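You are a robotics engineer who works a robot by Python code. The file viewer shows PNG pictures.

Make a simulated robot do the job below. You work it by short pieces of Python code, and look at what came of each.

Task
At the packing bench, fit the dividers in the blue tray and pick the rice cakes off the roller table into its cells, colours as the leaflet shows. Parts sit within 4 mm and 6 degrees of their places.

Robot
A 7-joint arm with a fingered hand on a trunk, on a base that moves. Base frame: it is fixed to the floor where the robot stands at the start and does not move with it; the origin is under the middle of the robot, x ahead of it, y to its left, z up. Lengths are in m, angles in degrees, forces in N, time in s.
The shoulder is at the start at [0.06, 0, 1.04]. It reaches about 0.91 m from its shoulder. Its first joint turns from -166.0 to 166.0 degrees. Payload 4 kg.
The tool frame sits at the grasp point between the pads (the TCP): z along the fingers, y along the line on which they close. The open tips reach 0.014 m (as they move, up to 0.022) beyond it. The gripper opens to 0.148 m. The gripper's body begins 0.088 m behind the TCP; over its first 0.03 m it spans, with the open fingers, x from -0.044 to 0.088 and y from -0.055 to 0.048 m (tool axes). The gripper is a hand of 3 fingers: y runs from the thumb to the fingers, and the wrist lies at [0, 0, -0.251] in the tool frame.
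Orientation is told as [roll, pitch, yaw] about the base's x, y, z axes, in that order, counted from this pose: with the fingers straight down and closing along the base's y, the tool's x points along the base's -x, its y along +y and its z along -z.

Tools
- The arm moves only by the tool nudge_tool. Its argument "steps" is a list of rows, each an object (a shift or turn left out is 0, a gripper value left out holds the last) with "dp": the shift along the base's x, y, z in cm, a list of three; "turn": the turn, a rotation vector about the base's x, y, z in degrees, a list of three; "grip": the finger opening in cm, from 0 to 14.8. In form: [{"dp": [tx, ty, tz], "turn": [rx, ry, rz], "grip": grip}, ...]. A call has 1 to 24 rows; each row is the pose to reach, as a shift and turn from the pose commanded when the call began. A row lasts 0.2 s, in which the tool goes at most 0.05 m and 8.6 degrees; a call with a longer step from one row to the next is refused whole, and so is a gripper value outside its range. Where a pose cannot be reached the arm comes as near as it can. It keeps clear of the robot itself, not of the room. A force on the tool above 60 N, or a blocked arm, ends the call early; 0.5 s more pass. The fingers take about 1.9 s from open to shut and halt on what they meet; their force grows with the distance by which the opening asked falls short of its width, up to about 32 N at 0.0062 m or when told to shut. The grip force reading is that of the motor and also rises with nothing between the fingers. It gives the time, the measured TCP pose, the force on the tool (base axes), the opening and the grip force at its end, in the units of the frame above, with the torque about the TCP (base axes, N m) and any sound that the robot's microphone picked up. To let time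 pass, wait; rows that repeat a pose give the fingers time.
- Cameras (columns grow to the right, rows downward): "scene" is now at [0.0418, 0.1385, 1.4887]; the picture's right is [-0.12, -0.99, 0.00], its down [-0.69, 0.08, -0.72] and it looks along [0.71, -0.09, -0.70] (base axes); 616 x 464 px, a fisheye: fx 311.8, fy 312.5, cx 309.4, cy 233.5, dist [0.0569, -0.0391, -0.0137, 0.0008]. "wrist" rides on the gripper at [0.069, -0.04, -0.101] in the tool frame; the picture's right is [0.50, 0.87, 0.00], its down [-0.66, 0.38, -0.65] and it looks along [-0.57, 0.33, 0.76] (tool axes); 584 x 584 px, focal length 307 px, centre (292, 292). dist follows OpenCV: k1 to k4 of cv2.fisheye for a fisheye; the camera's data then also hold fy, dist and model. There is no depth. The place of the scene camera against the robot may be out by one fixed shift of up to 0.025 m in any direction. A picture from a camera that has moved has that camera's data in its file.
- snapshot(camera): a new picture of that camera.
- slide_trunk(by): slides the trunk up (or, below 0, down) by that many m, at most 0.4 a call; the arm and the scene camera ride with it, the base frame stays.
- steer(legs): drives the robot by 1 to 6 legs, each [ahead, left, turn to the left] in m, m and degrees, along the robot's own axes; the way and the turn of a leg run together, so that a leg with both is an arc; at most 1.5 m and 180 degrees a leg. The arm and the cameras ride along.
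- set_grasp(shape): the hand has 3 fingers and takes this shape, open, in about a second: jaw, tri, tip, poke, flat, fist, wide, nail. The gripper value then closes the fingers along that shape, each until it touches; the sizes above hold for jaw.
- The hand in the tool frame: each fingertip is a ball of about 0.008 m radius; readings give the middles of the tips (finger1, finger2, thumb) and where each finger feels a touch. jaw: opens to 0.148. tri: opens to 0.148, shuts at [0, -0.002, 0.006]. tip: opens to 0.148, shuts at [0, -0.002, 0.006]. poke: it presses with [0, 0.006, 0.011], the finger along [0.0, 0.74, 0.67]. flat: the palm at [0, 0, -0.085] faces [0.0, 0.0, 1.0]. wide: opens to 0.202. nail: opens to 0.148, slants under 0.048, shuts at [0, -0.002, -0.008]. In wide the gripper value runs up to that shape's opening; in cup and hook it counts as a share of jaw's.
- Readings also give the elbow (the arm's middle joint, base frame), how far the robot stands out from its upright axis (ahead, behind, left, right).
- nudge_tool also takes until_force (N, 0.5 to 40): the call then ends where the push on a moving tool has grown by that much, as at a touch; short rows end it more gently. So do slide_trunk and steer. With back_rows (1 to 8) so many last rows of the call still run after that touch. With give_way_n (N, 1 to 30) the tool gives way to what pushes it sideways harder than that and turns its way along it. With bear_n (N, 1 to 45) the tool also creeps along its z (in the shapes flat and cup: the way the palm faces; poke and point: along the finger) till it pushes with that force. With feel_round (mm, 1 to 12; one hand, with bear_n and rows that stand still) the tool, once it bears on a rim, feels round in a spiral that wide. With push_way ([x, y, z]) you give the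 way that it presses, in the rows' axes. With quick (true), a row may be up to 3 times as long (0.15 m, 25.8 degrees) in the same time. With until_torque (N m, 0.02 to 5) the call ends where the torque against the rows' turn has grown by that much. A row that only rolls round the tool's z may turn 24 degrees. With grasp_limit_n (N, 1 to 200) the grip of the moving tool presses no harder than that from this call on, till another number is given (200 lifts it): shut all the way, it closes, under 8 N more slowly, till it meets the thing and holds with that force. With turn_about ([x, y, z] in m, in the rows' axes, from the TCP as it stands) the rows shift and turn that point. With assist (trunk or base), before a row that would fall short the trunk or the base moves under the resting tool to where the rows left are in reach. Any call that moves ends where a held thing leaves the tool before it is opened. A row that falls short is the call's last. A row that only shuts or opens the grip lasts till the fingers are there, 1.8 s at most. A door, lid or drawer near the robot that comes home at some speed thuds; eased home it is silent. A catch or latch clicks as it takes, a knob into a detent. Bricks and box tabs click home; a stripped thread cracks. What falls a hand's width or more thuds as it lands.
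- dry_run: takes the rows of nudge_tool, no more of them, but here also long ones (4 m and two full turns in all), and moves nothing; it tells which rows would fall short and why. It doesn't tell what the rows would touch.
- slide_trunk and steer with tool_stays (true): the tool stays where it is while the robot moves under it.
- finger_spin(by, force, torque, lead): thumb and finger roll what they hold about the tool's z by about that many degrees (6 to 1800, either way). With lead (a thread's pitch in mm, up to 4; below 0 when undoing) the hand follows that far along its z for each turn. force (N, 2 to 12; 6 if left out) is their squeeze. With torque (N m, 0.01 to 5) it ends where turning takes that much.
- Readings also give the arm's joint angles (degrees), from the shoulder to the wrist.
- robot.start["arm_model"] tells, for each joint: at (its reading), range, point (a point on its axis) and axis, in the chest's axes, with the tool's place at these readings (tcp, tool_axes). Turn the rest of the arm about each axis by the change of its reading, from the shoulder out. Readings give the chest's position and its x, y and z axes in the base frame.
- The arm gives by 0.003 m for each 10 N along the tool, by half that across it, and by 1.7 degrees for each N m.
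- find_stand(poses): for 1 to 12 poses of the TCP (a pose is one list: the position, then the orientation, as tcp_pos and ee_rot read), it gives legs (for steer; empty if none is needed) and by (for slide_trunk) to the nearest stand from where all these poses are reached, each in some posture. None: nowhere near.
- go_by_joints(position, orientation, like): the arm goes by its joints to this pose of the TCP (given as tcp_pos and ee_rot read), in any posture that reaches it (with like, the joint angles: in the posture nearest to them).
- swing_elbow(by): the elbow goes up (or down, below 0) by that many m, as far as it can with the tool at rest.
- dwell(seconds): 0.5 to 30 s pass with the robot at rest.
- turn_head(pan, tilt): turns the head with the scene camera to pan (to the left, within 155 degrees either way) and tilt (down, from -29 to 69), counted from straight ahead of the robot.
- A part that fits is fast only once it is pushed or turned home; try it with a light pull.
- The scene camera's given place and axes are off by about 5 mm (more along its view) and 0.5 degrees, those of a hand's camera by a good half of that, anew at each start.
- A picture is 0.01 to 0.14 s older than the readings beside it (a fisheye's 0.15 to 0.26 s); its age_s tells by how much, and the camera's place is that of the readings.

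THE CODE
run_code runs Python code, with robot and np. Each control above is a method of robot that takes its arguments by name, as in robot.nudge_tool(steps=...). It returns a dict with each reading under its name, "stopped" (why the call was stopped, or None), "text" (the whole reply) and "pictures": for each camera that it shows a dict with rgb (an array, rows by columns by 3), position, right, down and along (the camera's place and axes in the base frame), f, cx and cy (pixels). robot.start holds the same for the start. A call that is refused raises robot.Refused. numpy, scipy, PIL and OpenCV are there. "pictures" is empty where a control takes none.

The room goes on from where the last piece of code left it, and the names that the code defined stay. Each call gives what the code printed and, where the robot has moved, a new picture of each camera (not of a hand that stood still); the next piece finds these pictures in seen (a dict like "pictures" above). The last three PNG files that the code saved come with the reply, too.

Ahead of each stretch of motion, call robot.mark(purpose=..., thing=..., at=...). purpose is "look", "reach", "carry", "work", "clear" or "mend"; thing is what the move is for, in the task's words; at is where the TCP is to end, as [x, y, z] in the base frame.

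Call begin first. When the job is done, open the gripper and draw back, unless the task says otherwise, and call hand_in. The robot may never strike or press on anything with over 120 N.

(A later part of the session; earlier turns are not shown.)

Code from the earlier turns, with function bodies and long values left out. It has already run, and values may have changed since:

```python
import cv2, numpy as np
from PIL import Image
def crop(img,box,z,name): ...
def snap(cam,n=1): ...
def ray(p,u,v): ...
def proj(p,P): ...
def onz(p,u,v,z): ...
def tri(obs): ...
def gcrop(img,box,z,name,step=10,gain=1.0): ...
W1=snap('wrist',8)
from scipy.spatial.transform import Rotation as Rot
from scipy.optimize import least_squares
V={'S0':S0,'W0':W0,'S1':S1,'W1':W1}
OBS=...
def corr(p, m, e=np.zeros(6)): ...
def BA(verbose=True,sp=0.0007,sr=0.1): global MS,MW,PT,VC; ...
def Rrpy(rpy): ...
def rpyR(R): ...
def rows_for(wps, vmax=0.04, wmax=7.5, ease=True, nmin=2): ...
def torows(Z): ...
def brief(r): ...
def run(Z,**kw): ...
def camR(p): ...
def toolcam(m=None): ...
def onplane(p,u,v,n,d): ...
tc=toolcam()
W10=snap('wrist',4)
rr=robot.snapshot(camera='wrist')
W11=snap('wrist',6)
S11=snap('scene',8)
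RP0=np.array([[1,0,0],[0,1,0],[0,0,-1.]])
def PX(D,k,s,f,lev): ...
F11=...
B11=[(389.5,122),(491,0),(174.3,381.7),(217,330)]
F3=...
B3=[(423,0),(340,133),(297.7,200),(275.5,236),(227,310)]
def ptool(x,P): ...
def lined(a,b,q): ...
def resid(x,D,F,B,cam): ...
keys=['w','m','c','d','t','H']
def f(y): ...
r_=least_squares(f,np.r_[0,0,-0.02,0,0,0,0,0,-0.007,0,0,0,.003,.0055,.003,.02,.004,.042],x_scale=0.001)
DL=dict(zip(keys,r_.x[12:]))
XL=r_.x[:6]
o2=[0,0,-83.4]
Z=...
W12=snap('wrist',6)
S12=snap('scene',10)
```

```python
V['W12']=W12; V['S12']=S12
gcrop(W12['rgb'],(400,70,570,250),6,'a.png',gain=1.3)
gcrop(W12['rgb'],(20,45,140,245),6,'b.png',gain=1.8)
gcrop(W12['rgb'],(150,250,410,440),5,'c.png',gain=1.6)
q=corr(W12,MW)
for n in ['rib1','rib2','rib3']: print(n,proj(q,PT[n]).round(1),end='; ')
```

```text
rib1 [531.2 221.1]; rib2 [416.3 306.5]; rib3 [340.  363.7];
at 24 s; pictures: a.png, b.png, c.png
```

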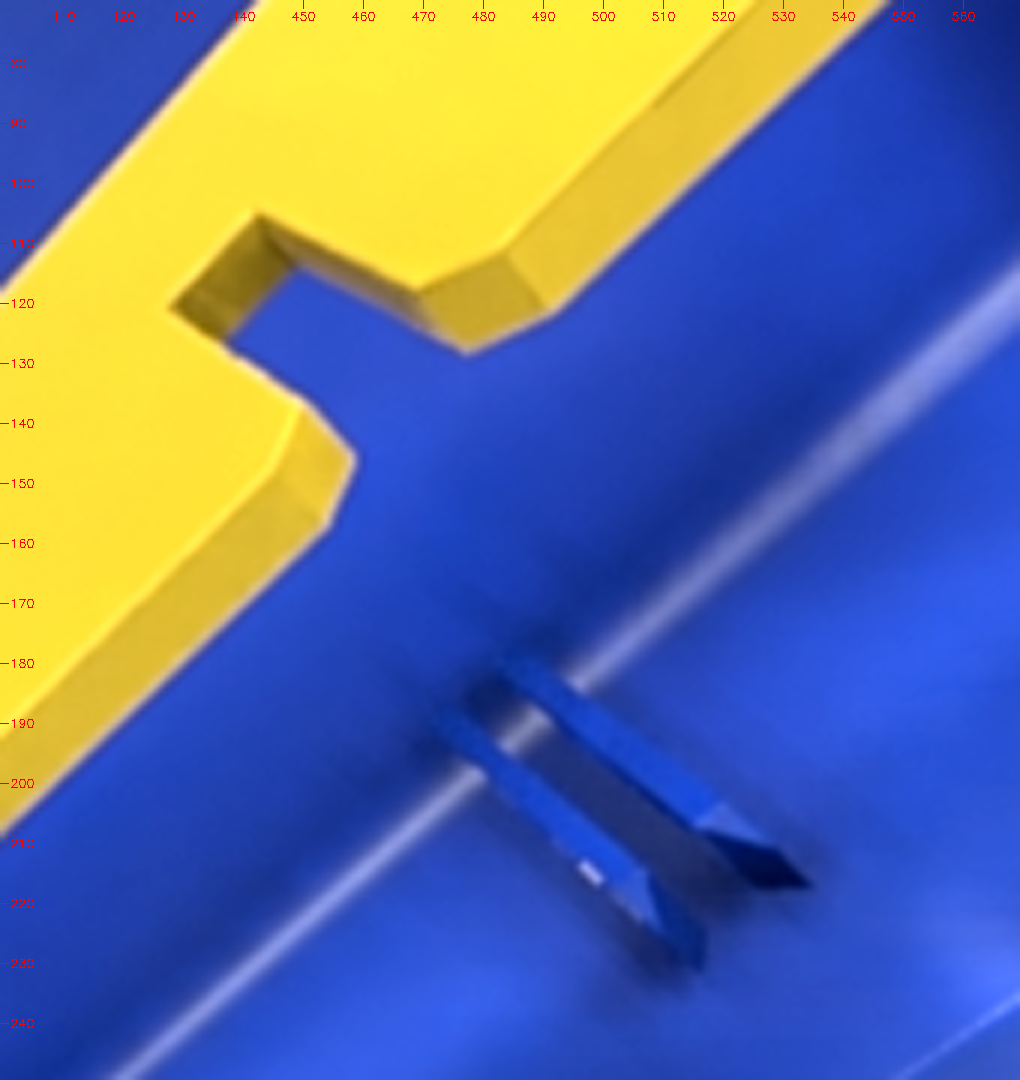

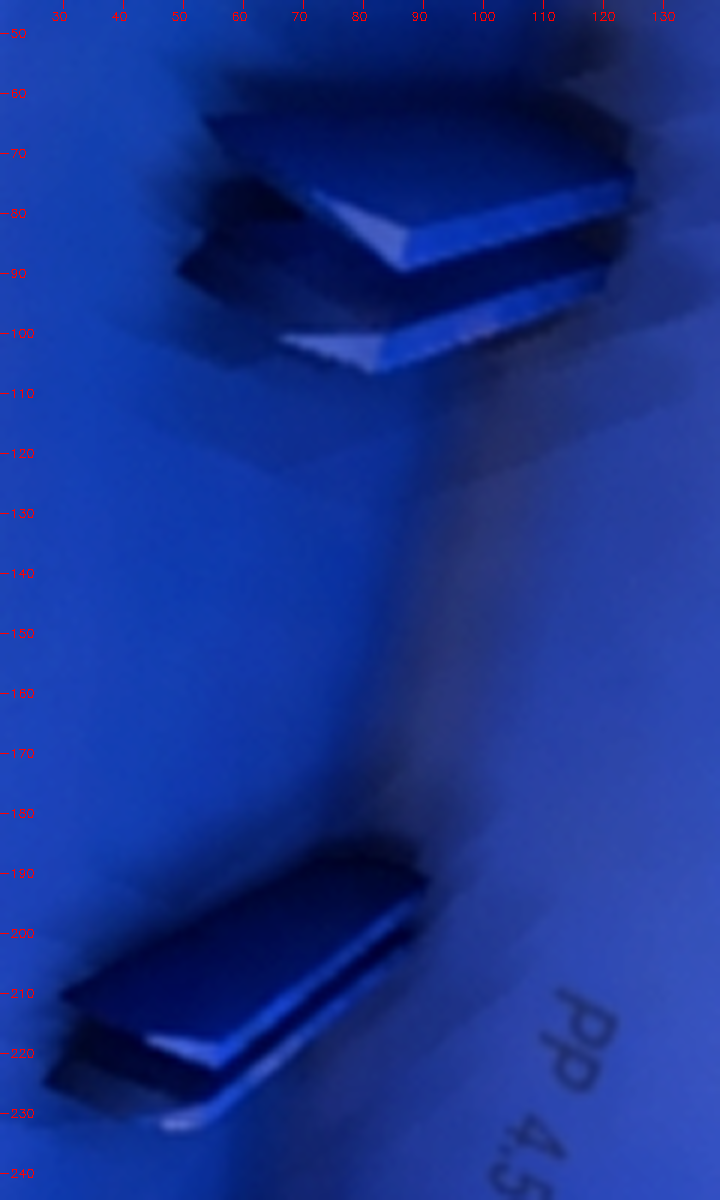

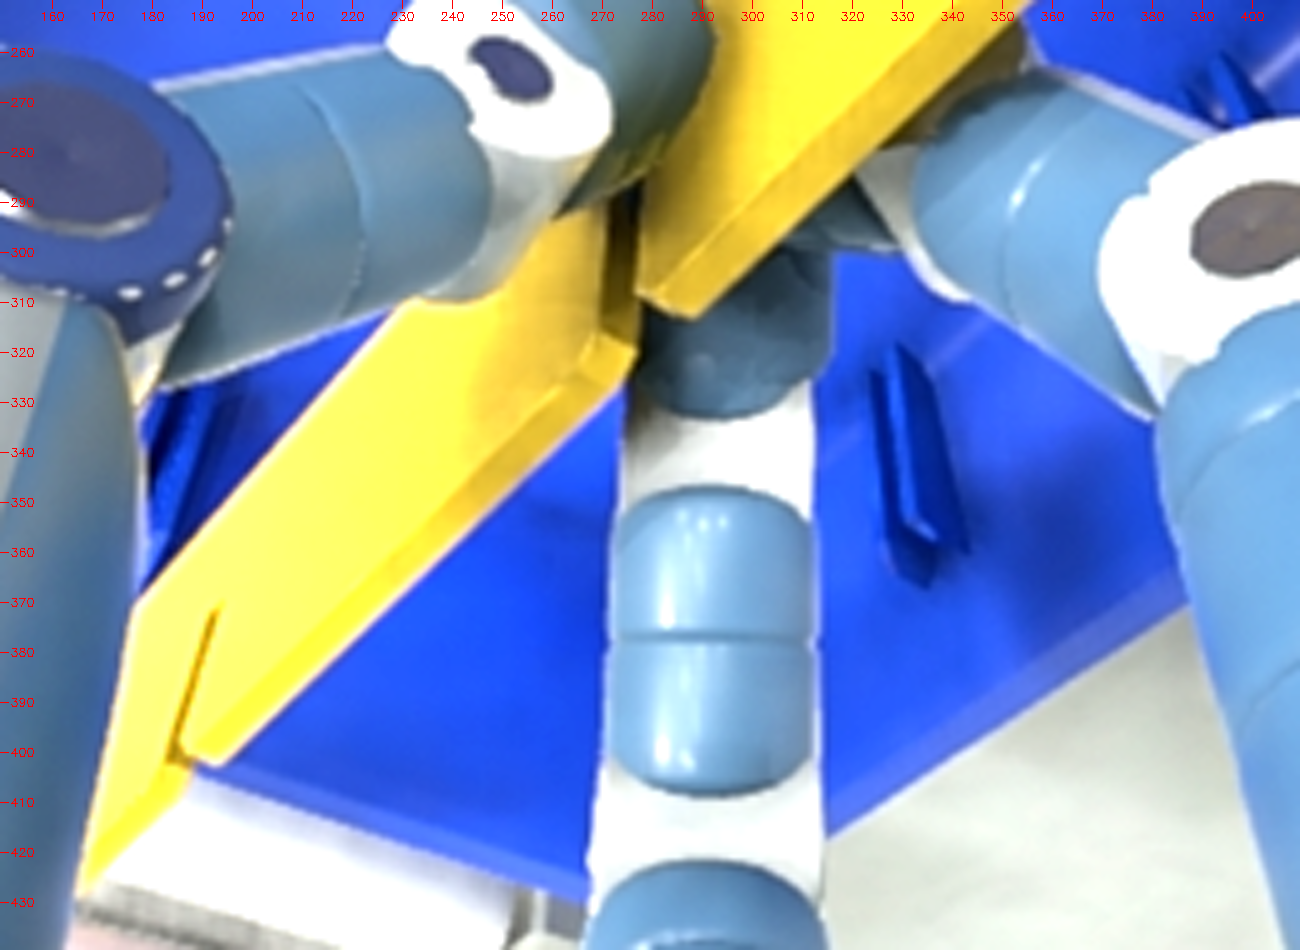

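```python
# tray model points: (side (+1 far,-1 near), k, s (+1/-1/0 rib of pair), kind)
TK=['cx','cy','yaw','a','af','zr','zc','z0','g','w','p']
TR=dict(cx=0.671,cy=0.199,yaw=np.radians(1.4),a=0.111,af=0.099,zr=0.9005,zc=0.893,z0=0.856,g=0.005,w=0.0025,p=0.0788)
def TP(T,side,k,s,kind):
    x=side*(T['a'] if kind=='wa' else T['af']); y=k*T['p']+s*(T['w'] if kind in('ci','bi') else T['g'])
    z={'wa':T['zr'],'fa':T['zr'],'co':T['zc'],'ci':T['zc'],'bo':T['z0'],'bi':T['z0']}[kind]
    return tray2b(T,[x,y,z])
def tray2b(T,P):
    c,s_=np.cos(T['yaw']),np.sin(T['yaw']); P=np.asarray(P,float)
    return np.stack([T['cx']+c*P[...,0]-s_*P[...,1],T['cy']+s_*P[...,0]+c*P[...,1],P[...,2]],-1)
def b2tray(T,P):
    c,s_=np.cos(T['yaw']),np.sin(T['yaw']); P=np.asarray(P,float); x=P[...,0]-T['cx']; y=P[...,1]-T['cy']
    return np.stack([c*x+s_*y,-s_*x+c*y,P[...,2]],-1)
TOBS={'W12':[((-1,0,1,'wa'),(53.5,64)),((-1,0,1,'fa'),(72,76)),((-1,0,1,'co'),(88,82.3)),((-1,0,1,'ci'),(87,89.3)),((-1,0,1,'bo'),(125,73.5)),((-1,0,1,'bi'),(124,78.5)),
((-1,0,-1,'wa'),(49,89.3)),((-1,0,-1,'fa'),(66,101)),((-1,0,-1,'ci'),(83.5,99.5)),((-1,0,-1,'co'),(82,106.5)),((-1,0,-1,'bi'),(121.5,88)),((-1,0,-1,'bo'),(120.5,92.5)),
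((-1,-1,1,'wa'),(29.7,210.3)),((-1,-1,1,'fa'),(43.7,217.5)),((-1,-1,1,'co'),(57,218.5)),((-1,-1,1,'ci'),(56.3,222.3)),((-1,-1,1,'bo'),(91,191)),((-1,-1,-1,'wa'),(27,225)),
((1,1,1,'wa'),(535,217.2)),((1,1,1,'fa'),(527.5,210)),((1,1,1,'co'),(519.7,202.7)),((1,1,1,'ci'),(515.5,206.7)),((1,1,1,'bo'),(485,177)),
((1,1,-1,'wa'),(516.5,231.3)),((1,1,-1,'fa'),(508.7,224)),((1,1,-1,'ci'),(507,214.5)),((1,1,-1,'bo'),(471,190)),
((1,-1,1,'wa'),(343.3,360.2)),((1,-1,1,'fa'),(337,358.3)),((1,-1,-1,'wa'),(335.3,367)),((1,-1,1,'bo'),(329,317.5))]}
for n,k in (('rib1',1),('rib2',0),('rib3',-1)):
    for v,uv in OBS.pop(n).items():
        if v!='W2': TOBS.setdefault(v,[]).append(((1,k,0,'wa'),uv))
OBS['rackbolt'].update({'W3':(216,197.5),'W5':(231,165),'W7':(243.5,143.7)})
def BA(verbose=False,sp=0.0009,sr=0.08):
    global MS,MW,PT,VC,TR
    names=[n for n in OBS if len(OBS[n])>=2]; vs=[v for v in V if any(v in OBS[n] for n in names) or v in TOBS]
    X0=np.array([PT[n] if n in PT else tri([(V[v],*uv) for v,uv in OBS[n].items()])[0] for n in names])
    idx={v:[i for i,n in enumerate(names) if v in OBS[n]] for v in vs}
    uv={v:np.array([OBS[names[i]][v] for i in idx[v]]) for v in vs}
    nt=len(TK); nv=len(vs)
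    def un(x): return x[:6],x[6:12],dict(zip(TK,x[12:12+nt])),x[12+nt:12+nt+6*nv].reshape(-1,6),x[12+nt+6*nv:].reshape(-1,3)
    def f(x):
        ms,mw,T,E,X=un(x); R=[ms[:3]/0.012,ms[3:]/np.radians(0.5),mw[:3]/0.002,mw[3:]/np.radians(0.3),(E[:,:3]/sp).ravel(),(E[:,3:]/np.radians(sr)).ravel()]
        for j,v in enumerate(vs):
            q=corr(V[v],ms if v[0]=='S' else mw,E[j])
            if idx[v]: R.append(((proj(q,X[idx[v]])-uv[v])/0.5).ravel())
            if v in TOBS: R.append(((proj(q,np.array([TP(T,*k) for k,_ in TOBS[v]]))-np.array([u for _,u in TOBS[v]]))/0.6).ravel())
        # the hand camera lies in the plane of finger 2, seen at column 289.8
        tcm=toolcam(mw); R.append((proj(tcm,np.array([[-0.071,0.041,0.006],[-0.007,0.004,0.006]]))[:,0]-289.8)/0.5)
        return np.concatenate(R)
    r=least_squares(f,np.r_[MS,MW,[TR[k] for k in TK],np.zeros(6*nv),X0.ravel()],x_scale=0.001,loss='soft_l1',f_scale=2)
    MS,MW,TR,E,X=un(r.x); PT=dict(zip(names,X)); VC={v:corr(V[v],MS if v[0]=='S' else MW,E[j]) for j,v in enumerate(vs)}
    sd=np.sqrt(np.diag(np.linalg.inv(r.jac.T@r.jac)))
    print('MS',MS[:3]*1e3,np.degrees(MS[3:]),'MW',MW[:3]*1e3,np.degrees(MW[3:]),'sd',sd[6:9]*1e3,np.degrees(sd[9:12]))
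    print({k:round(float(np.degrees(v) if k=='yaw' else v),4) for k,v in TR.items()}); print({k:round(float(np.degrees(v) if k=='yaw' else v),4) for k,v in un(sd)[2].items()})
    for j,v in enumerate(vs): print(v,np.round(E[j,:3]*1e3,1),np.round(np.degrees(E[j,3:]),2),[round(float(np.linalg.norm(proj(VC[v],TP(TR,*k))-u)),1) for k,u in TOBS.get(v,[])])
    if verbose:
        for i,n in enumerate(names): print(n,PT[n],{v:round(float(np.linalg.norm(proj(VC[v],PT[n])-OBS[n][v])),1) for v in OBS[n]})
BA(True)
tc=toolcam()
F12=[((1,1,-1,'bot'),(442.5,104.7)),((1,-1,-1,'bot'),(427.7,120.5)),((1,1,1,'bot'),(449.7,113)),((1,1,-1,'ch'),(468.7,117.7)),((1,1,1,'ch'),(477.5,128.5)),((1,1,-1,'top'),(483.5,111)),((1,1,1,'top'),(492,121.7)),
((1,-1,-1,'ch'),(450,136.3)),((1,-1,1,'ch'),(459,146)),((1,-1,-1,'top'),(445,147.7)),((1,-1,1,'top'),(454,157)),((0,1,1,'top'),(287.7,313.3)),((-1,1,1,'top'),(193.5,403)),((-1,1,-1,'bot'),(193,371))]
B12=[(399.5,117.5),(442.5,69.5),(176.3,370.5),(229,311)]
def fitplate(F,B,D,x0):
    r_=least_squares(lambda x:resid(x,D,F,B,tc),x0,x_scale=0.001); print('plate',r_.x[:3]*1e3,np.degrees(r_.x[3:]),'res',np.abs(r_.fun).max().round(1)); return r_.x
XL0=fitplate(F11,B11,DL,XL); XL=fitplate(F12,B12,DL,XL)
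def toolpose(q):
    Rt=camR(q)@camR(tc).T; return np.array(q['position'])-Rt@tc['position'],Rt
pt,Rt=toolpose(VC['W12']); print(pt,rpyR(Rt))
for P in ([0.1575,0,-DL['H']],[0,0,-DL['H']],[-0.1575,0,-DL['H']],[0,0,0]): print(b2tray(TR,pt+Rt@ptool(XL,P)))
```

```text
MS [-11.7474  -1.0469  -3.6608] [-0.0017  0.0742  0.4153] MW [0.7428 0.0699 0.1886] [ 0.2555  0.13   -0.481 ] sd [0.3679 1.5779 1.6864] [0.1097 0.1125 0.1216]
{'cx': 0.667, 'cy': 0.1961, 'yaw': 1.8868, 'a': 0.1143, 'af': 0.1039, 'zr': 0.8989, 'zc': 0.8932, 'z0': 0.8535, 'g': 0.0053, 'w': 0.0025, 'p': 0.079}
{'cx': 0.001, 'cy': 0.0008, 'yaw': 0.1449, 'a': 0.0009, 'af': 0.0008, 'zr': 0.0025, 'zc': 0.0025, 'z0': 0.0027, 'g': 0.0001, 'w': 0.0002, 'p': 0.0006}
S0 [-0.2  0.   0.1] [ 0.   -0.    0.01] [0.3, 1.4, 0.1]
W0 [ 0.4 -0.2  0.4] [ 0.01 -0.06 -0.08] [0.4, 0.4]
S1 [ 0.2  0.  -0.1] [ 0.   -0.   -0.02] [0.3, 0.2, 0.1]
W1 [-0.5  0.3 -0.1] [0.02 0.01 0.01] [0.3, 0.1, 0.3]
W2 [ 0.9 -0.1  0.1] [-0.02 -0.    0.12] []
W3 [-0.1 -0.3  0.1] [-0.01  0.   -0.  ] []
W5 [ 0.3  0.4 -0.1] [ 0.01 -0.01  0.  ] []
W7 [-0.4 -0.5  0.1] [-0.01  0.01 -0.  ] []
W12 [-0.5  0.4 -0.6] [0.08 0.06 0.01] [1.9, 11.1, 1.0, 1.8, 1.0, 0.8, 1.6, 10.9, 0.7, 1.9, 1.2, 1.0, 1.4, 8.0, 1.5, 1.7, 1.1, 1.0, 1.3, 2.9, 0.5, 0.6, 0.7, 1.1, 2.3, 0.8, 0.3, 1.9, 2.8, 1.3, 0.5]
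L_tr [0.7567 0.4113 0.8971] {'S0': 0.4, 'S1': 0.9, 'W1': 0.2, 'W2': 0.2}
L_tl [0.7482 0.728  0.8968] {'S0': 0.1, 'S1': 0.0}
L_s3 [0.7527 0.4901 0.8776] {'S0': 0.2, 'S1': 0.1, 'W1': 0.1, 'W0': 0.4, 'W2': 0.1}
L_s2 [0.7511 0.5692 0.8775] {'S0': 0.1, 'S1': 0.3, 'W1': 0.6, 'W2': 0.3}
L_s1 [0.7484 0.6487 0.8777] {'S0': 0.2, 'S1': 0.4, 'W1': 0.3, 'W2': 0.1}
c3_tr [0.6804 0.453  0.8973] {'S0': 0.4, 'S1': 0.4, 'W1': 0.1}
c3_tl [0.6398 0.672  0.8918] {'S0': 0.2, 'S1': 0.1}
c3_s [0.6542 0.5606 0.8773] {'S0': 0.3, 'S1': 0.4, 'W1': 0.2}
c2_tr [0.6152 0.455  0.8979] {'S0': 0.4, 'S1': 0.7, 'W1': 1.7, 'W2': 0.7}
c2_tl [0.6089 0.6759 0.8965] {'S0': 0.2, 'S1': 0.2}
c2_s [0.61   0.5648 0.8761] {'S0': 0.3, 'S1': 0.3, 'W1': 0.0}
c1_tr [0.5784 0.4462 0.8968] {'S0': 0.5, 'S1': 0.3, 'W1': 0.3}
c1_tl [0.5552 0.6668 0.8956] {'S0': 0.3, 'S1': 0.2}
c1_s [0.5643 0.5563 0.8757] {'S0': 0.3, 'S1': 0.3, 'W1': 0.1}
bolt1 [ 0.527  -0.0587  0.8733] {'S0': 0.0, 'W0': 0.0}
bolt2 [ 0.5303 -0.2195  0.8755] {'S0': 0.2, 'W0': 0.1}
label [0.5404 0.2278 0.9142] {'S0': 0.3, 'W0': 0.6, 'S1': 0.4, 'W1': 0.3}
brR [0.5499 0.022  0.8634] {'S0': 0.8, 'W0': 0.3, 'W1': 0.1}
brL [0.538  0.3635 0.8657] {'S0': 0.3, 'S1': 0.1, 'W1': 0.2}
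rackbolt [0.7177 0.5679 0.8564] {'S0': 0.4, 'S1': 0.6, 'W1': 0.8, 'W2': 0.3, 'W3': 0.0, 'W5': 0.1, 'W7': 0.1}
gn [ 0.5926 -0.1805  0.9328] {'S0': 0.3, 'W0': 0.1}
wn [ 0.6135 -0.0894  0.9318] {'S0': 0.2, 'W0': 0.1}
pf [ 0.7212 -0.0742  0.9355] {'S0': 0.1, 'W0': 0.1}
wf [ 0.7237 -0.182   0.9328] {'S0': 0.0, 'W0': 0.0}
plate [ -4.2862  -2.7328 -20.3655] [0.6898 0.2359 5.2214] res 0.7
plate [ -4.384   -3.188  -20.7606] [ 0.8693 -0.015   7.0096] res 0.6
[0.6719 0.2021 0.9535] [ -0.3044   0.1698 -83.3225]
[0.0077 0.1586 0.9369]
[0.0016 0.0012 0.9367]
[-0.0045 -0.1562  0.9366]
[0.0024 0.0012 0.9743]
at 24 s; pictures: none, as the robot has not moved
```

```python
TK+=['zf','ax']; TR['zf']=0.8989; TR['ax']=0.104
def TP(T,side,k,s,kind):
    x=side*{'wa':T['a'],'fa':T['ax']}.get(kind,T['af']); y=k*T['p']+s*(T['w'] if kind in('ci','bi') else T['g'])
    z={'wa':T['zr'],'fa':T['zf'],'co':T['zc'],'ci':T['zc'],'bo':T['z0'],'bi':T['z0']}[kind]
    return tray2b(T,[x,y,z])
BA(); tc=toolcam(); DL['p']=TR['p']
XL=fitplate(F12,B12,DL,XL)
pt,Rt=toolpose(VC['W12']); print(pt,rpyR(Rt))
for P in ([0.1575,0,-DL['H']],[0,0,-DL['H']],[-0.1575,0,-DL['H']],[0,0,0]): print(b2tray(TR,pt+Rt@ptool(XL,P)))
def overlay(w,q,segs,name,box=None,z=2,gain=1.4):
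    box=box or (0,0,w['rgb'].shape[1],w['rgb'].shape[0]); x0,y0,x1,y1=box
    c=np.ascontiguousarray(cv2.resize(np.clip(w['rgb'][y0:y1,x0:x1]*float(gain),0,255).astype(np.uint8),None,fx=z,fy=z,interpolation=cv2.INTER_CUBIC))
    for sg in segs:
        sg=np.asarray(sg,float); sg=np.vstack([np.linspace(a,b,12) for a,b in zip(sg[:-1],sg[1:])])
        ok=(sg-q['position'])@q['along']>0.02
        uv=((proj(q,sg[ok])-[x0,y0]+0.5)*z-0.5)
        if len(uv): cv2.polylines(c,[np.round(uv*8).astype(np.int32)],False,(255,0,0),1,cv2.LINE_AA,3)
    Image.fromarray(c).save(name)
def endribs(T,b=0.1615):
    d=T['a']-T['af']; S=[]
    for e in (1,-1):
        for s_ in (1,-1):
            S.append(tray2b(T,[[s_*T['g'],e*b,T['zr']],[s_*T['g'],e*(b-T['a']+T['ax']),T['zf']],[s_*T['w'],e*(b-d),T['zc']],[s_*T['w'],e*(b-d),T['z0']]]))
    return S
overlay(W1,VC['W1'],endribs(TR),'a.png',(80,195,140,250),14,1.6)
overlay(W1,VC['W1'],endribs(TR),'b.png',(305,285,360,340),14,2.5)
overlay(W12,VC['W12'],endribs(TR),'c.png',(160,300,230,390),10,2)
```

```text
MS [-11.5131  -1.1195  -4.0739] [-0.0057  0.0433  0.4687] MW [ 0.615  -0.2485 -0.0859] [ 0.165   0.1838 -0.4399] sd [0.3544 1.5771 1.6832] [0.0984 0.1051 0.1133]
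{'cx': 0.667, 'cy': 0.1966, 'yaw': 1.8046, 'a': 0.1142, 'af': 0.1026, 'zr': 0.899, 'zc': 0.8955, 'z0': 0.8561, 'g': 0.0054, 'w': 0.0025, 'p': 0.0789, 'zf': 0.8991, 'ax': 0.1071}
{'cx': 0.001, 'cy': 0.0008, 'yaw': 0.1397, 'a': 0.0009, 'af': 0.0008, 'zr': 0.0024, 'zc': 0.0024, 'z0': 0.0026, 'g': 0.0001, 'w': 0.0001, 'p': 0.0006, 'zf': 0.0024, 'ax': 0.0008}
S0 [-0.2  0.   0.1] [0.   0.01 0.01] [0.4, 1.3, 0.1]
W0 [ 0.3 -0.3  0.1] [-0.01 -0.03 -0.08] [0.5, 0.3]
S1 [ 0.2  0.  -0. ] [ 0.   -0.01 -0.02] [0.4, 0.2, 0.1]
W1 [-0.5  0.3 -0.3] [0.01 0.02 0.01] [0.3, 0.1, 0.3]
W2 [ 0.8 -0.1  0.2] [-0.02  0.    0.12] []
W3 [-0.1 -0.4  0.2] [-0.01  0.   -0.  ] []
W5 [ 0.4  0.4 -0.1] [ 0.01 -0.01  0.  ] []
W7 [-0.5 -0.4  0.1] [-0.01  0.01 -0.  ] []
W12 [-0.3  0.5 -0.2] [0.04 0.01 0.01] [0.3, 0.4, 0.6, 0.8, 0.7, 0.1, 0.3, 1.1, 0.7, 0.6, 0.3, 0.6, 0.3, 0.3, 0.4, 0.6, 0.3, 0.3, 0.1, 0.7, 0.3, 0.5, 0.8, 0.4, 1.0, 1.1, 0.1, 0.5, 0.8, 0.1, 0.7]
plate [ -4.2177  -3.3244 -20.8054] [ 0.7831 -0.0427  7.0012] res 0.6
[0.6722 0.2021 0.954 ] [ -0.2626   0.124  -83.3198]
[0.0077 0.1583 0.9373]
[0.0018 0.0009 0.9373]
[-0.004  -0.1565  0.9373]
[0.0025 0.0009 0.9748]
at 24 s; pictures: a.png, b.png, c.png
```

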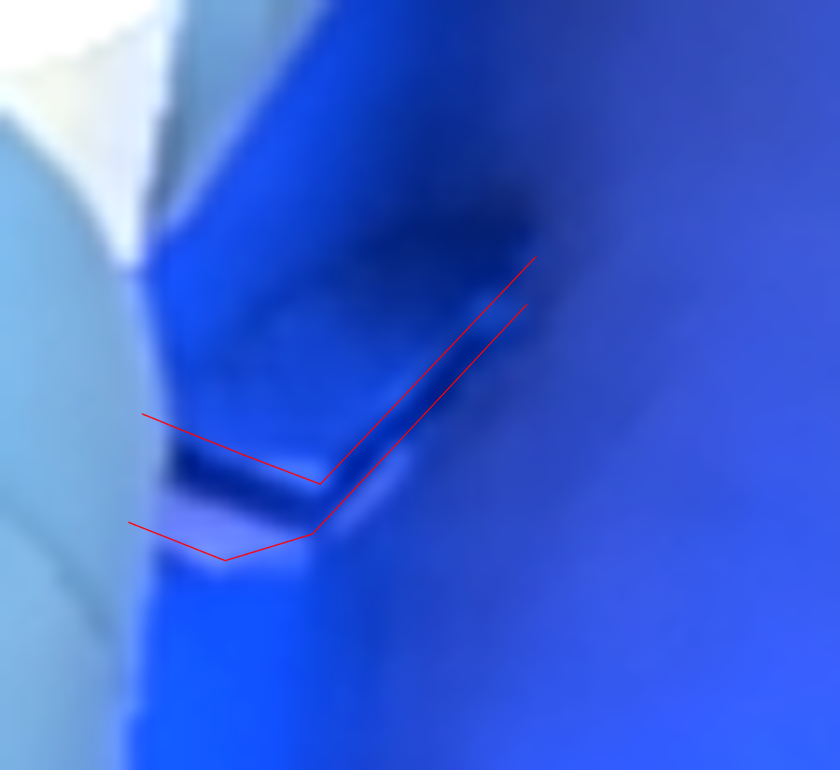

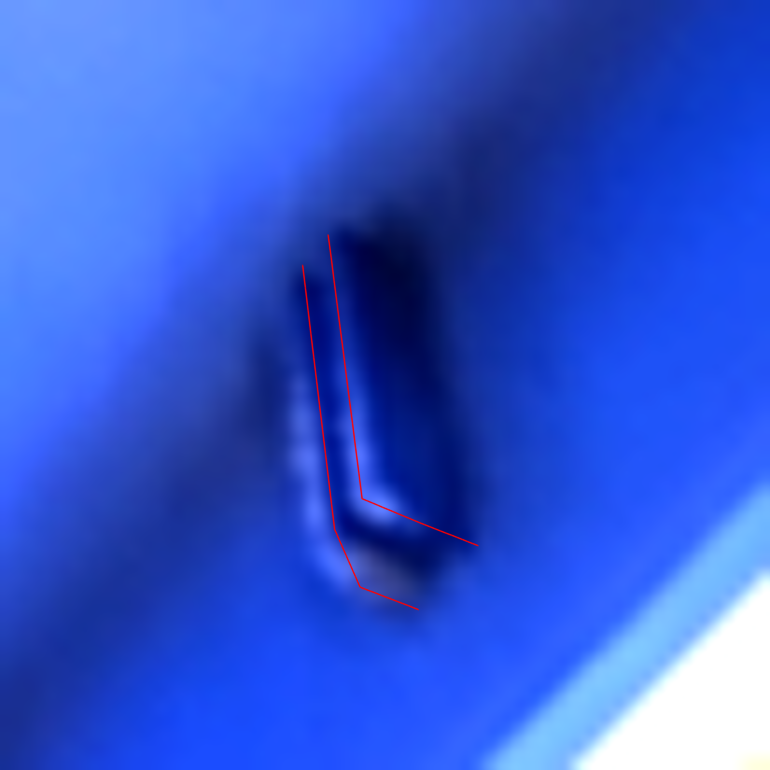

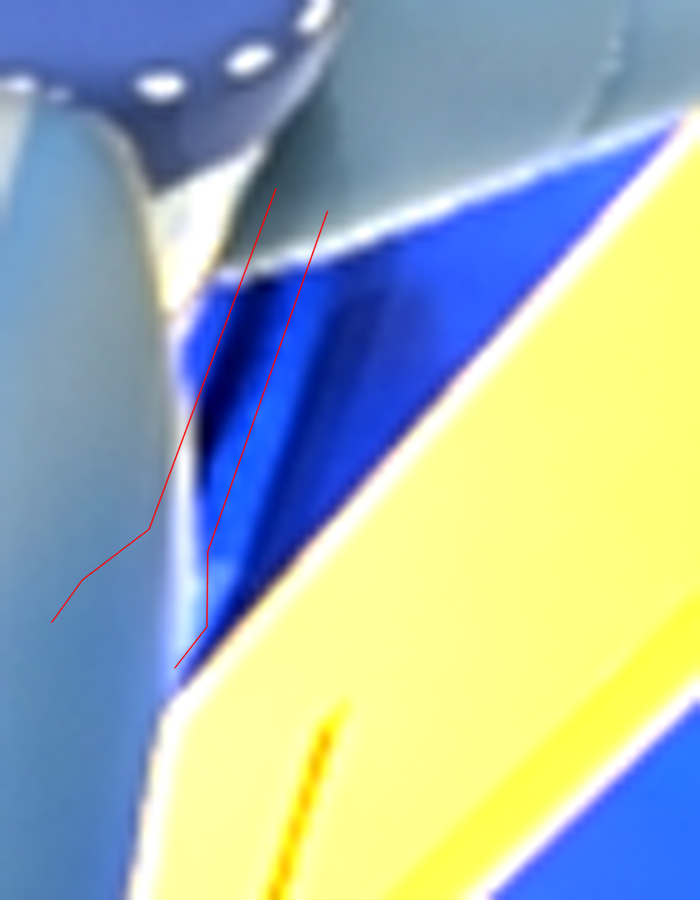

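```python
Z=rows_for([([0.6707,0.2027,0.946],[0,0,-81.2],0),([0.6705,0.2026,0.921],[0,0,-81.05],0)],vmax=0.009,wmax=2)
r=run(Z)
W13=snap('wrist',6); V['W13']=W13
gcrop(W13['rgb'],(400,70,584,300),5,'a.png',gain=1.3)
gcrop(W13['rgb'],(0,45,120,295),5,'b.png',gain=1.8)
gcrop(W13['rgb'],(140,280,380,450),5,'c.png',gain=1.6)
```

```text
time_s: 25.7
tcp_pos: [0.6708, 0.2027, 0.9196]
ee_rot: [-0.1, 0.0, -81.1]
force: [-0.7, -0.3, 0.2]
torque: [0.03, -0.01, 0.05]
width: 0.006
grip_force: 32.1
shape: jaw
fingertips: [[0.0002, 0.0063, 0.0025], [-0.0058, 0.0048, 0.0015], [0.0003, -0.0077, 0.0052]]
touch: [-, -, [-0.0005, -0.0033, 0.0057]]
joint angles: [-20.9, 34.0, -51.0, 100.9, 30.1, 59.9, -49.9]
elbow: [0.4392, 0.3822, 1.3045]
joints allow a turn about the tool's z of: [250.0, -140.0]
trunk travel left (down, up): [-0.476, 0.114]
robot x, y, heading: [0.1756, 0.3326, -0.1]
stands out: [0.554, 0.346, 0.326, 0.321]
chest position: [0.1729, 0.3357, 1.0396]
chest axes: [[1.0, -0.0014, -0.0002], [0.0014, 1.0, 0.0], [0.0002, 0.0, 1.0]]
head pan, tilt: [-7.0, 44.1]
CMD {'p': array([0.6705, 0.2026, 0.921 ]), 'rpy': array([  0.  ,   0.  , -81.05]), 'g': 0.0}
at 26 s; pictures: scene, wrist, a.png, b.png, c.png
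```

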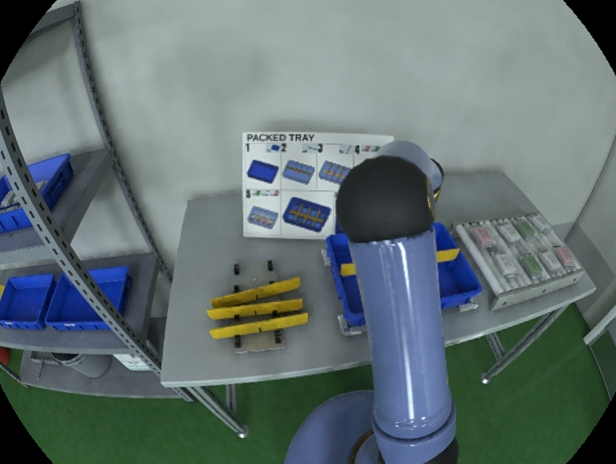

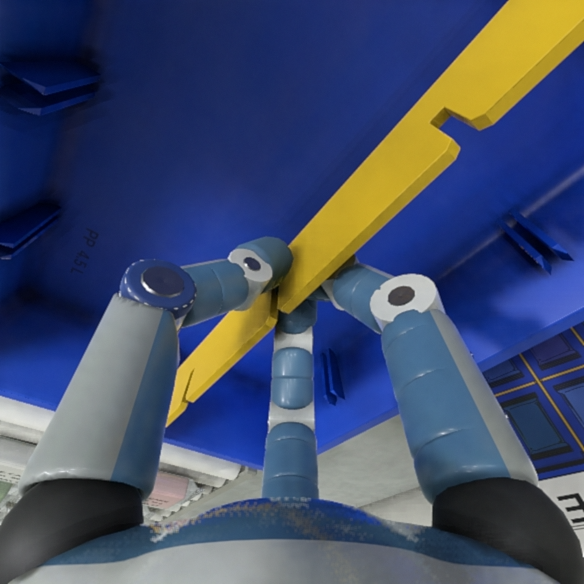

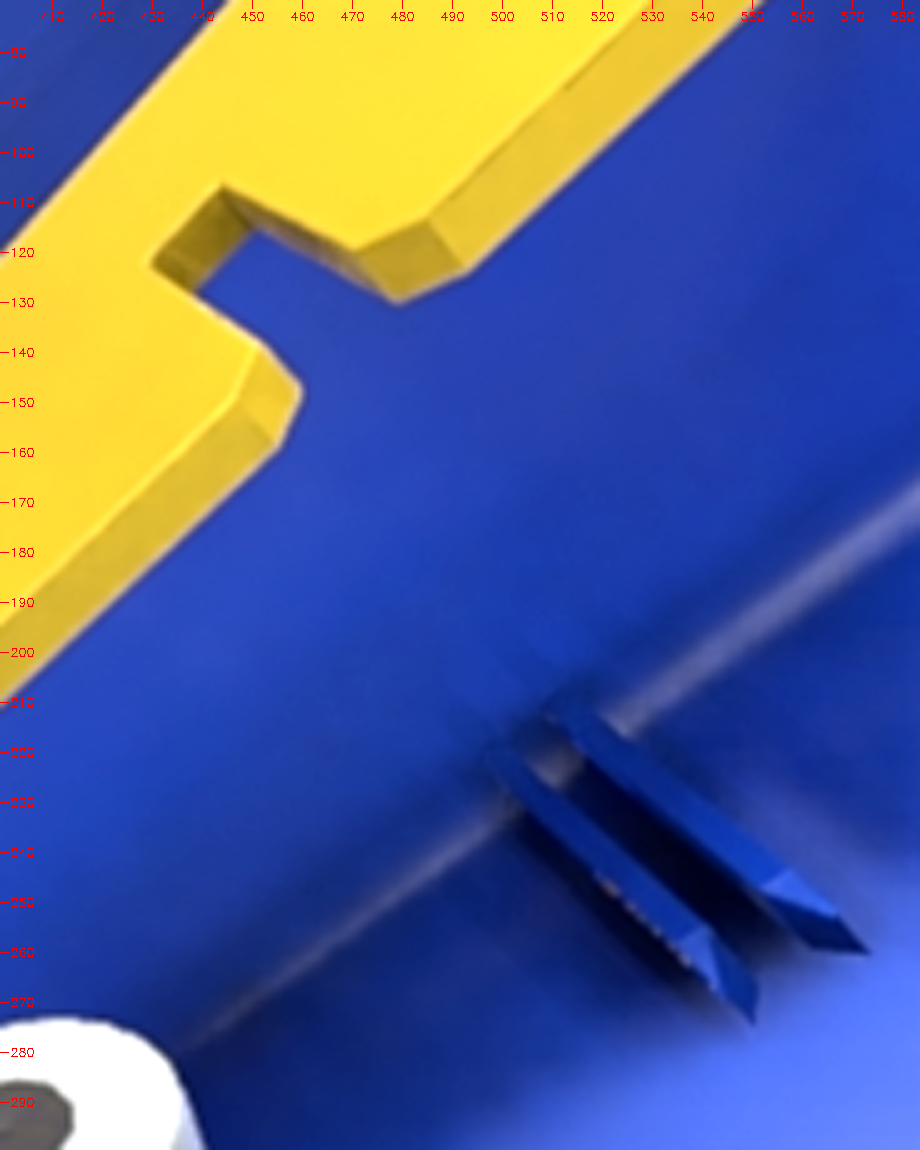

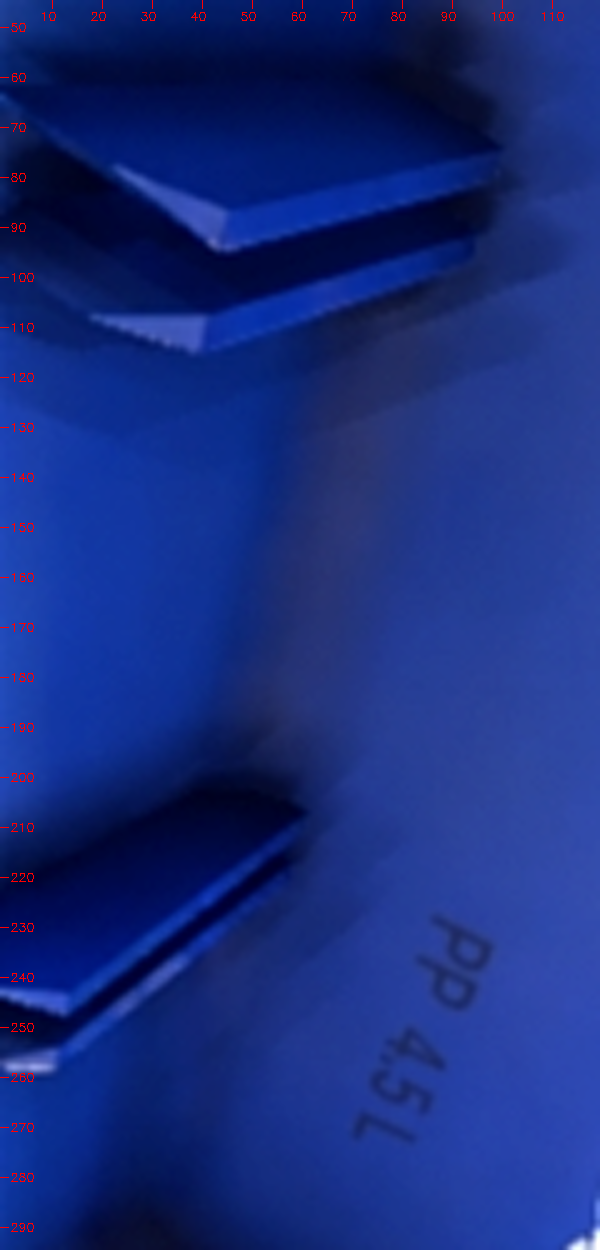

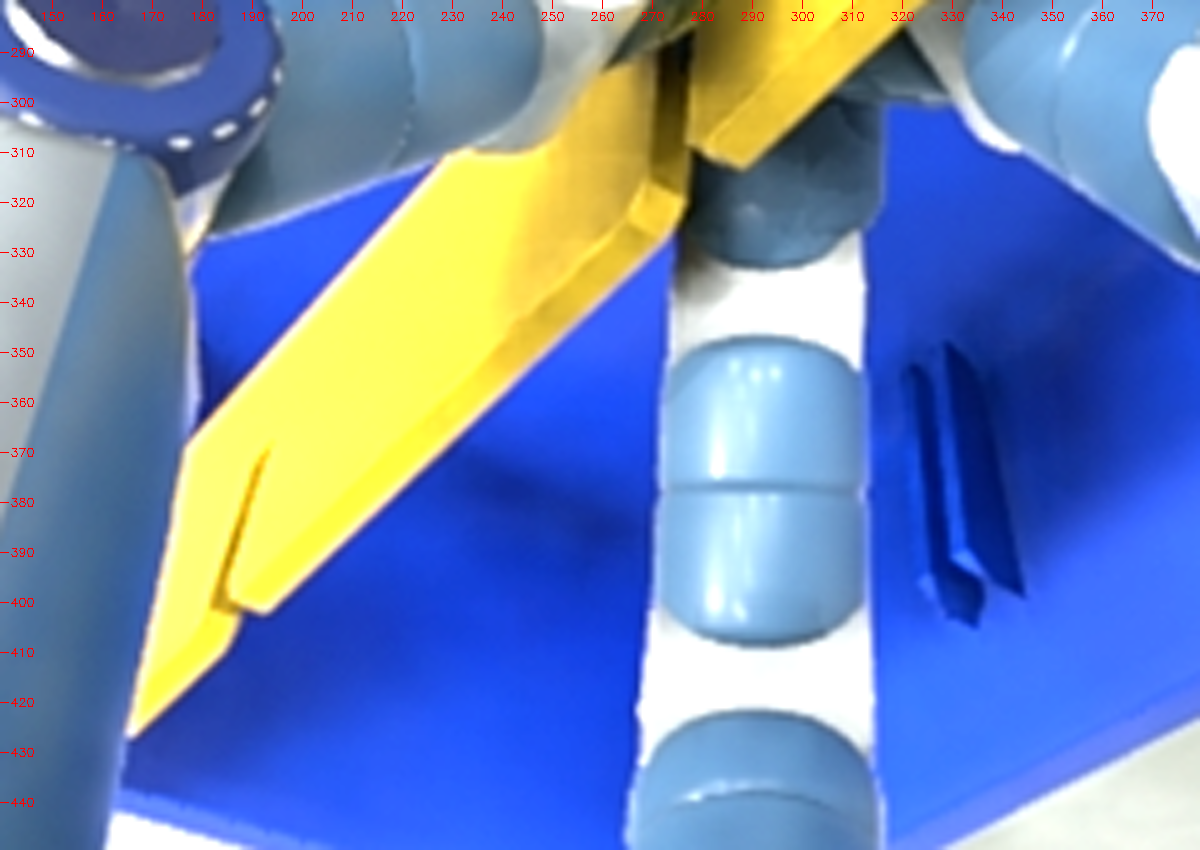

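```python
TOBS['W13']=[((-1,0,1,'fa'),(22,77.3)),((-1,0,1,'co'),(45.3,86.3)),((-1,0,1,'ci'),(44,94.7)),((-1,0,1,'bo'),(99.7,74.3)),((-1,0,-1,'fa'),(16.5,107.7)),((-1,0,-1,'ci'),(41,107)),((-1,0,-1,'co'),(39.5,115.3)),((-1,0,-1,'bi'),(94.5,91)),
((-1,-1,1,'co'),(13.5,243.3)),((-1,-1,1,'ci'),(12.7,248)),((-1,-1,1,'bo'),(61,206.5)),
((1,1,1,'wa'),(574,260.5)),((1,1,1,'fa'),(567.5,252.7)),((1,1,1,'co'),(557.3,243.3)),((1,1,1,'ci'),(552,247.7)),((1,1,-1,'wa'),(550.3,274.5)),((1,1,-1,'ci'),(540.3,255)),((1,1,-1,'bo'),(495.5,222.5)),
((1,-1,1,'wa'),(344.7,399.3)),((1,-1,-1,'wa'),(335,405.3)),((1,-1,1,'bo'),(328.7,347.5))]
BA(); tc=toolcam(); DL['p']=TR['p']
F13=[((1,1,-1,'bot'),(444,106.7)),((1,-1,-1,'bot'),(429.3,122)),((1,1,1,'bot'),(451,115)),((1,1,-1,'ch'),(470.3,119.5)),((1,1,1,'ch'),(479,130.5)),((1,1,-1,'top'),(485.3,113)),((1,1,1,'top'),(493.7,123.7)),
((1,-1,-1,'ch'),(451.5,138)),((1,-1,1,'ch'),(460.3,148)),((1,-1,-1,'top'),(446.3,149.3)),((1,-1,1,'top'),(455.3,159)),((0,1,1,'top'),(288,313.5)),((-1,1,1,'top'),(193,402.3)),((-1,1,-1,'bot'),(193,369.3))]
B13=[(399.5,121),(446,69.5),(176.5,368.7),(228.7,310)]
XL=fitplate(F13,B13,DL,XL)
pt,Rt=toolpose(VC['W13']); print(pt,rpyR(Rt))
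for P in ([0.1575,0,-DL['H']],[0,0,-DL['H']],[-0.1575,0,-DL['H']],[0,0,0]): print(b2tray(TR,pt+Rt@ptool(XL,P)))
```

```text
MS [-11.5985  -1.0846  -3.8446] [0.0128 0.044  0.4611] MW [ 0.6175 -0.1326  0.0131] [ 0.1588  0.18   -0.4529] sd [0.3351 1.5465 1.6639] [0.08   0.0944 0.1003]
{'cx': 0.6671, 'cy': 0.1967, 'yaw': 1.7735, 'a': 0.1142, 'af': 0.1026, 'zr': 0.8992, 'zc': 0.8955, 'z0': 0.8564, 'g': 0.0054, 'w': 0.0025, 'p': 0.0788, 'zf': 0.8993, 'ax': 0.1073}
{'cx': 0.0008, 'cy': 0.0007, 'yaw': 0.1249, 'a': 0.0009, 'af': 0.0008, 'zr': 0.0023, 'zc': 0.0023, 'z0': 0.0025, 'g': 0.0001, 'w': 0.0001, 'p': 0.0006, 'zf': 0.0023, 'ax': 0.0008}
S0 [-0.2  0.1  0.1] [0.01 0.   0.01] [0.4, 1.4, 0.1]
W0 [ 0.3 -0.3  0.2] [-0.01 -0.03 -0.08] [0.5, 0.3]
S1 [ 0.2  0.  -0.1] [ 0.   -0.01 -0.02] [0.4, 0.2, 0.1]
W1 [-0.5  0.3 -0.3] [0.02 0.02 0.01] [0.2, 0.1, 0.3]
W2 [ 0.8 -0.   0.2] [-0.02  0.    0.12] []
W3 [-0.1 -0.4  0.2] [-0.01  0.   -0.  ] []
W5 [ 0.4  0.4 -0.1] [ 0.01 -0.01  0.  ] []
W7 [-0.4 -0.4  0.1] [-0.01  0.01 -0.  ] []
W12 [-0.3  0.8  0. ] [ 0.05 -0.01 -0.04] [0.3, 0.6, 0.4, 0.6, 0.6, 0.1, 0.5, 0.7, 0.8, 0.6, 0.3, 0.7, 0.3, 0.6, 0.2, 0.4, 0.3, 0.3, 0.0, 1.0, 0.2, 0.8, 0.9, 0.5, 1.2, 1.3, 0.2, 0.6, 0.9, 0.1, 0.5]
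W13 [-0.1 -0.3 -0.4] [-0.01  0.03  0.05] [0.5, 0.3, 0.6, 0.2, 1.0, 0.6, 0.4, 0.2, 0.1, 0.6, 0.8, 0.1, 0.3, 0.7, 0.5, 0.2, 0.5, 1.6, 0.1, 0.2, 0.6]
plate [ -4.361   -3.1845 -20.6605] [0.5477 0.1499 7.3734] res 0.9
[0.6706 0.202  0.9204] [ -0.1189   0.0854 -81.254 ]
[0.0017 0.1581 0.904 ]
[0.0006 0.0006 0.9035]
[-0.0005 -0.1569  0.903 ]
[0.001  0.0004 0.941 ]
at 26 s; pictures: none, as the robot has not moved
```

```python
o3=[0,0,-80.7]
Z=np.array([np.r_[0.6696,0.2021,z,o3,0] for z in np.linspace(0.918,0.872,11)])
r=run(Z,until_force=5)
W14=snap('wrist',4); S14=snap('scene',8)
gcrop(S14['rgb'],(315,215,495,345),7,'a.png',gain=1.4)
```

```text
time_s: 27.8
tcp_pos: [0.6702, 0.2023, 0.8936]
ee_rot: [-0.1, -0.1, -80.7]
force: [-1.0, 1.8, 1.1]
torque: [-0.07, -0.01, 0.02]
width: 0.0061
grip_force: 32.4
shape: jaw
fingertips: [[0.0002, 0.0063, 0.0025], [-0.0058, 0.0048, 0.0015], [0.0003, -0.0077, 0.0052]]
touch: [-, -, [-0.001, -0.0021, 0.0043]]
joint angles: [-19.5, 35.9, -48.6, 102.8, 31.8, 56.0, -51.6]
elbow: [0.4459, 0.3786, 1.3011]
joints allow a turn about the tool's z of: [250.0, -190.0]
trunk travel left (down, up): [-0.475, 0.115]
robot x, y, heading: [0.1756, 0.3326, -0.1]
stands out: [0.554, 0.346, 0.327, 0.321]
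chest position: [0.1728, 0.3359, 1.0396]
chest axes: [[1.0, -0.0014, -0.0001], [0.0014, 1.0, -0.0002], [0.0001, 0.0002, 1.0]]
head pan, tilt: [-7.0, 44.1]
stopped in row 8: the force on the tool changed by as much as was asked; the commanded pose now lies on the row's line, as far along as the tool got
CMD {'p': array([0.6702, 0.2023, 0.8936]), 'rpy': array([ -0.1,  -0.1, -80.7]), 'g': 0.0}
at 28 s; pictures: scene, wrist, a.png
```

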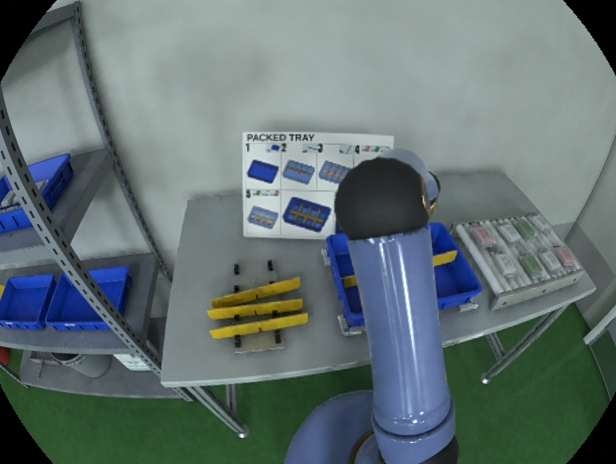

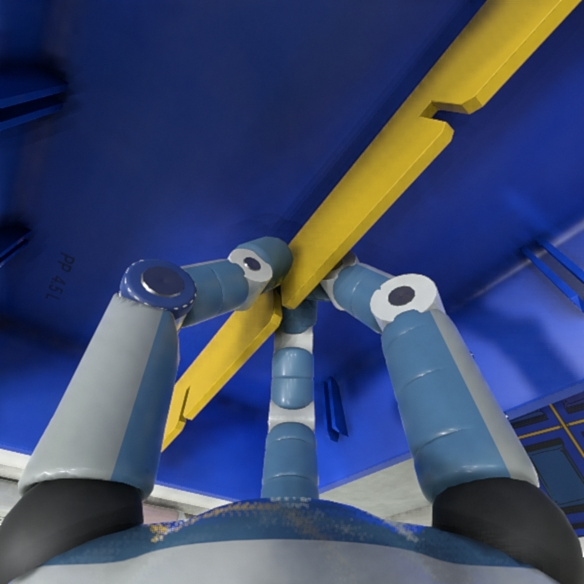

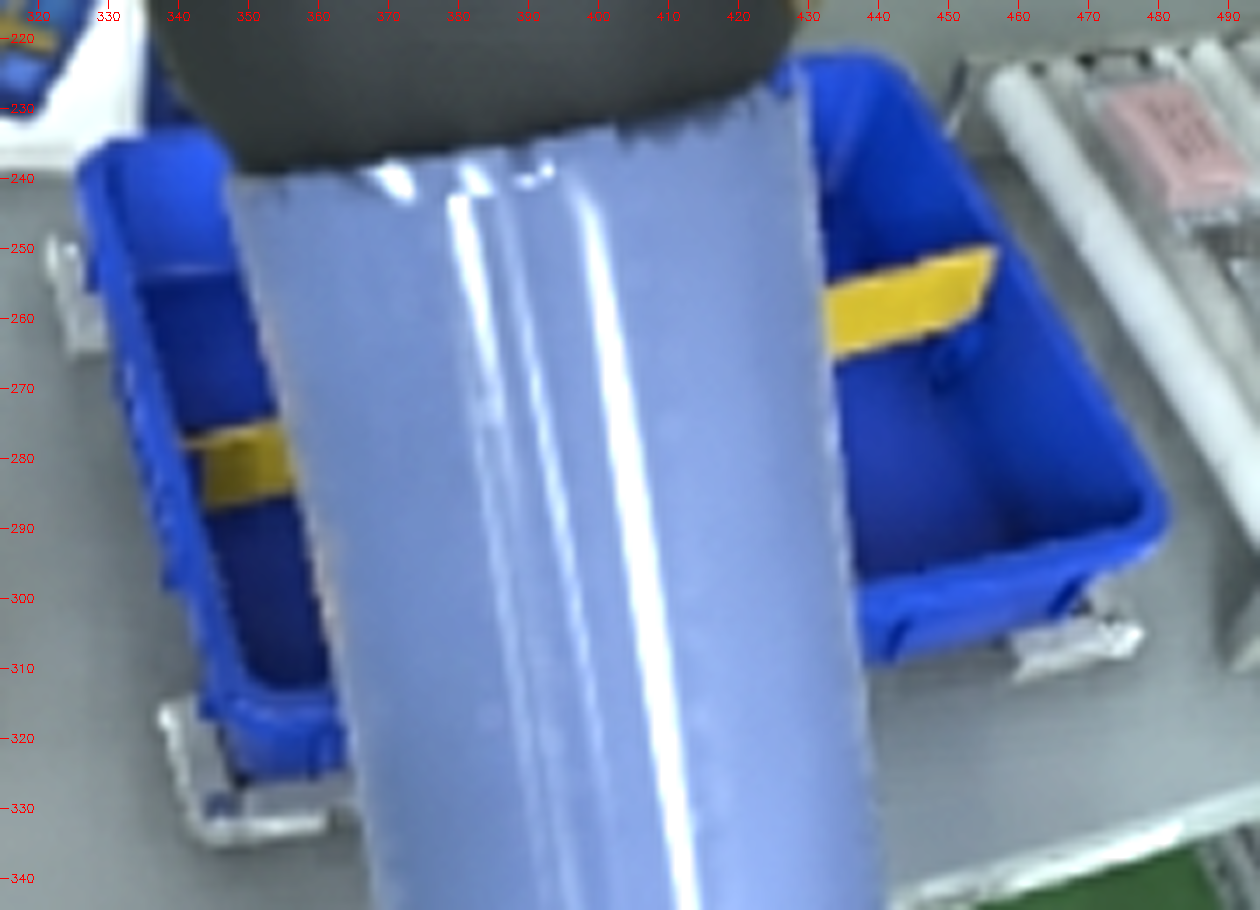

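```python
V['W14']=W14
gcrop(W14['rgb'],(390,60,584,330),4,'a.png',gain=1.3)
gcrop(W14['rgb'],(140,280,380,470),5,'b.png',gain=1.6)
gcrop(S14['rgb'],(425,235,475,285),20,'c.png',gain=1.5,step=5)
```

```text
at 28 s; pictures: a.png, b.png, c.png
```

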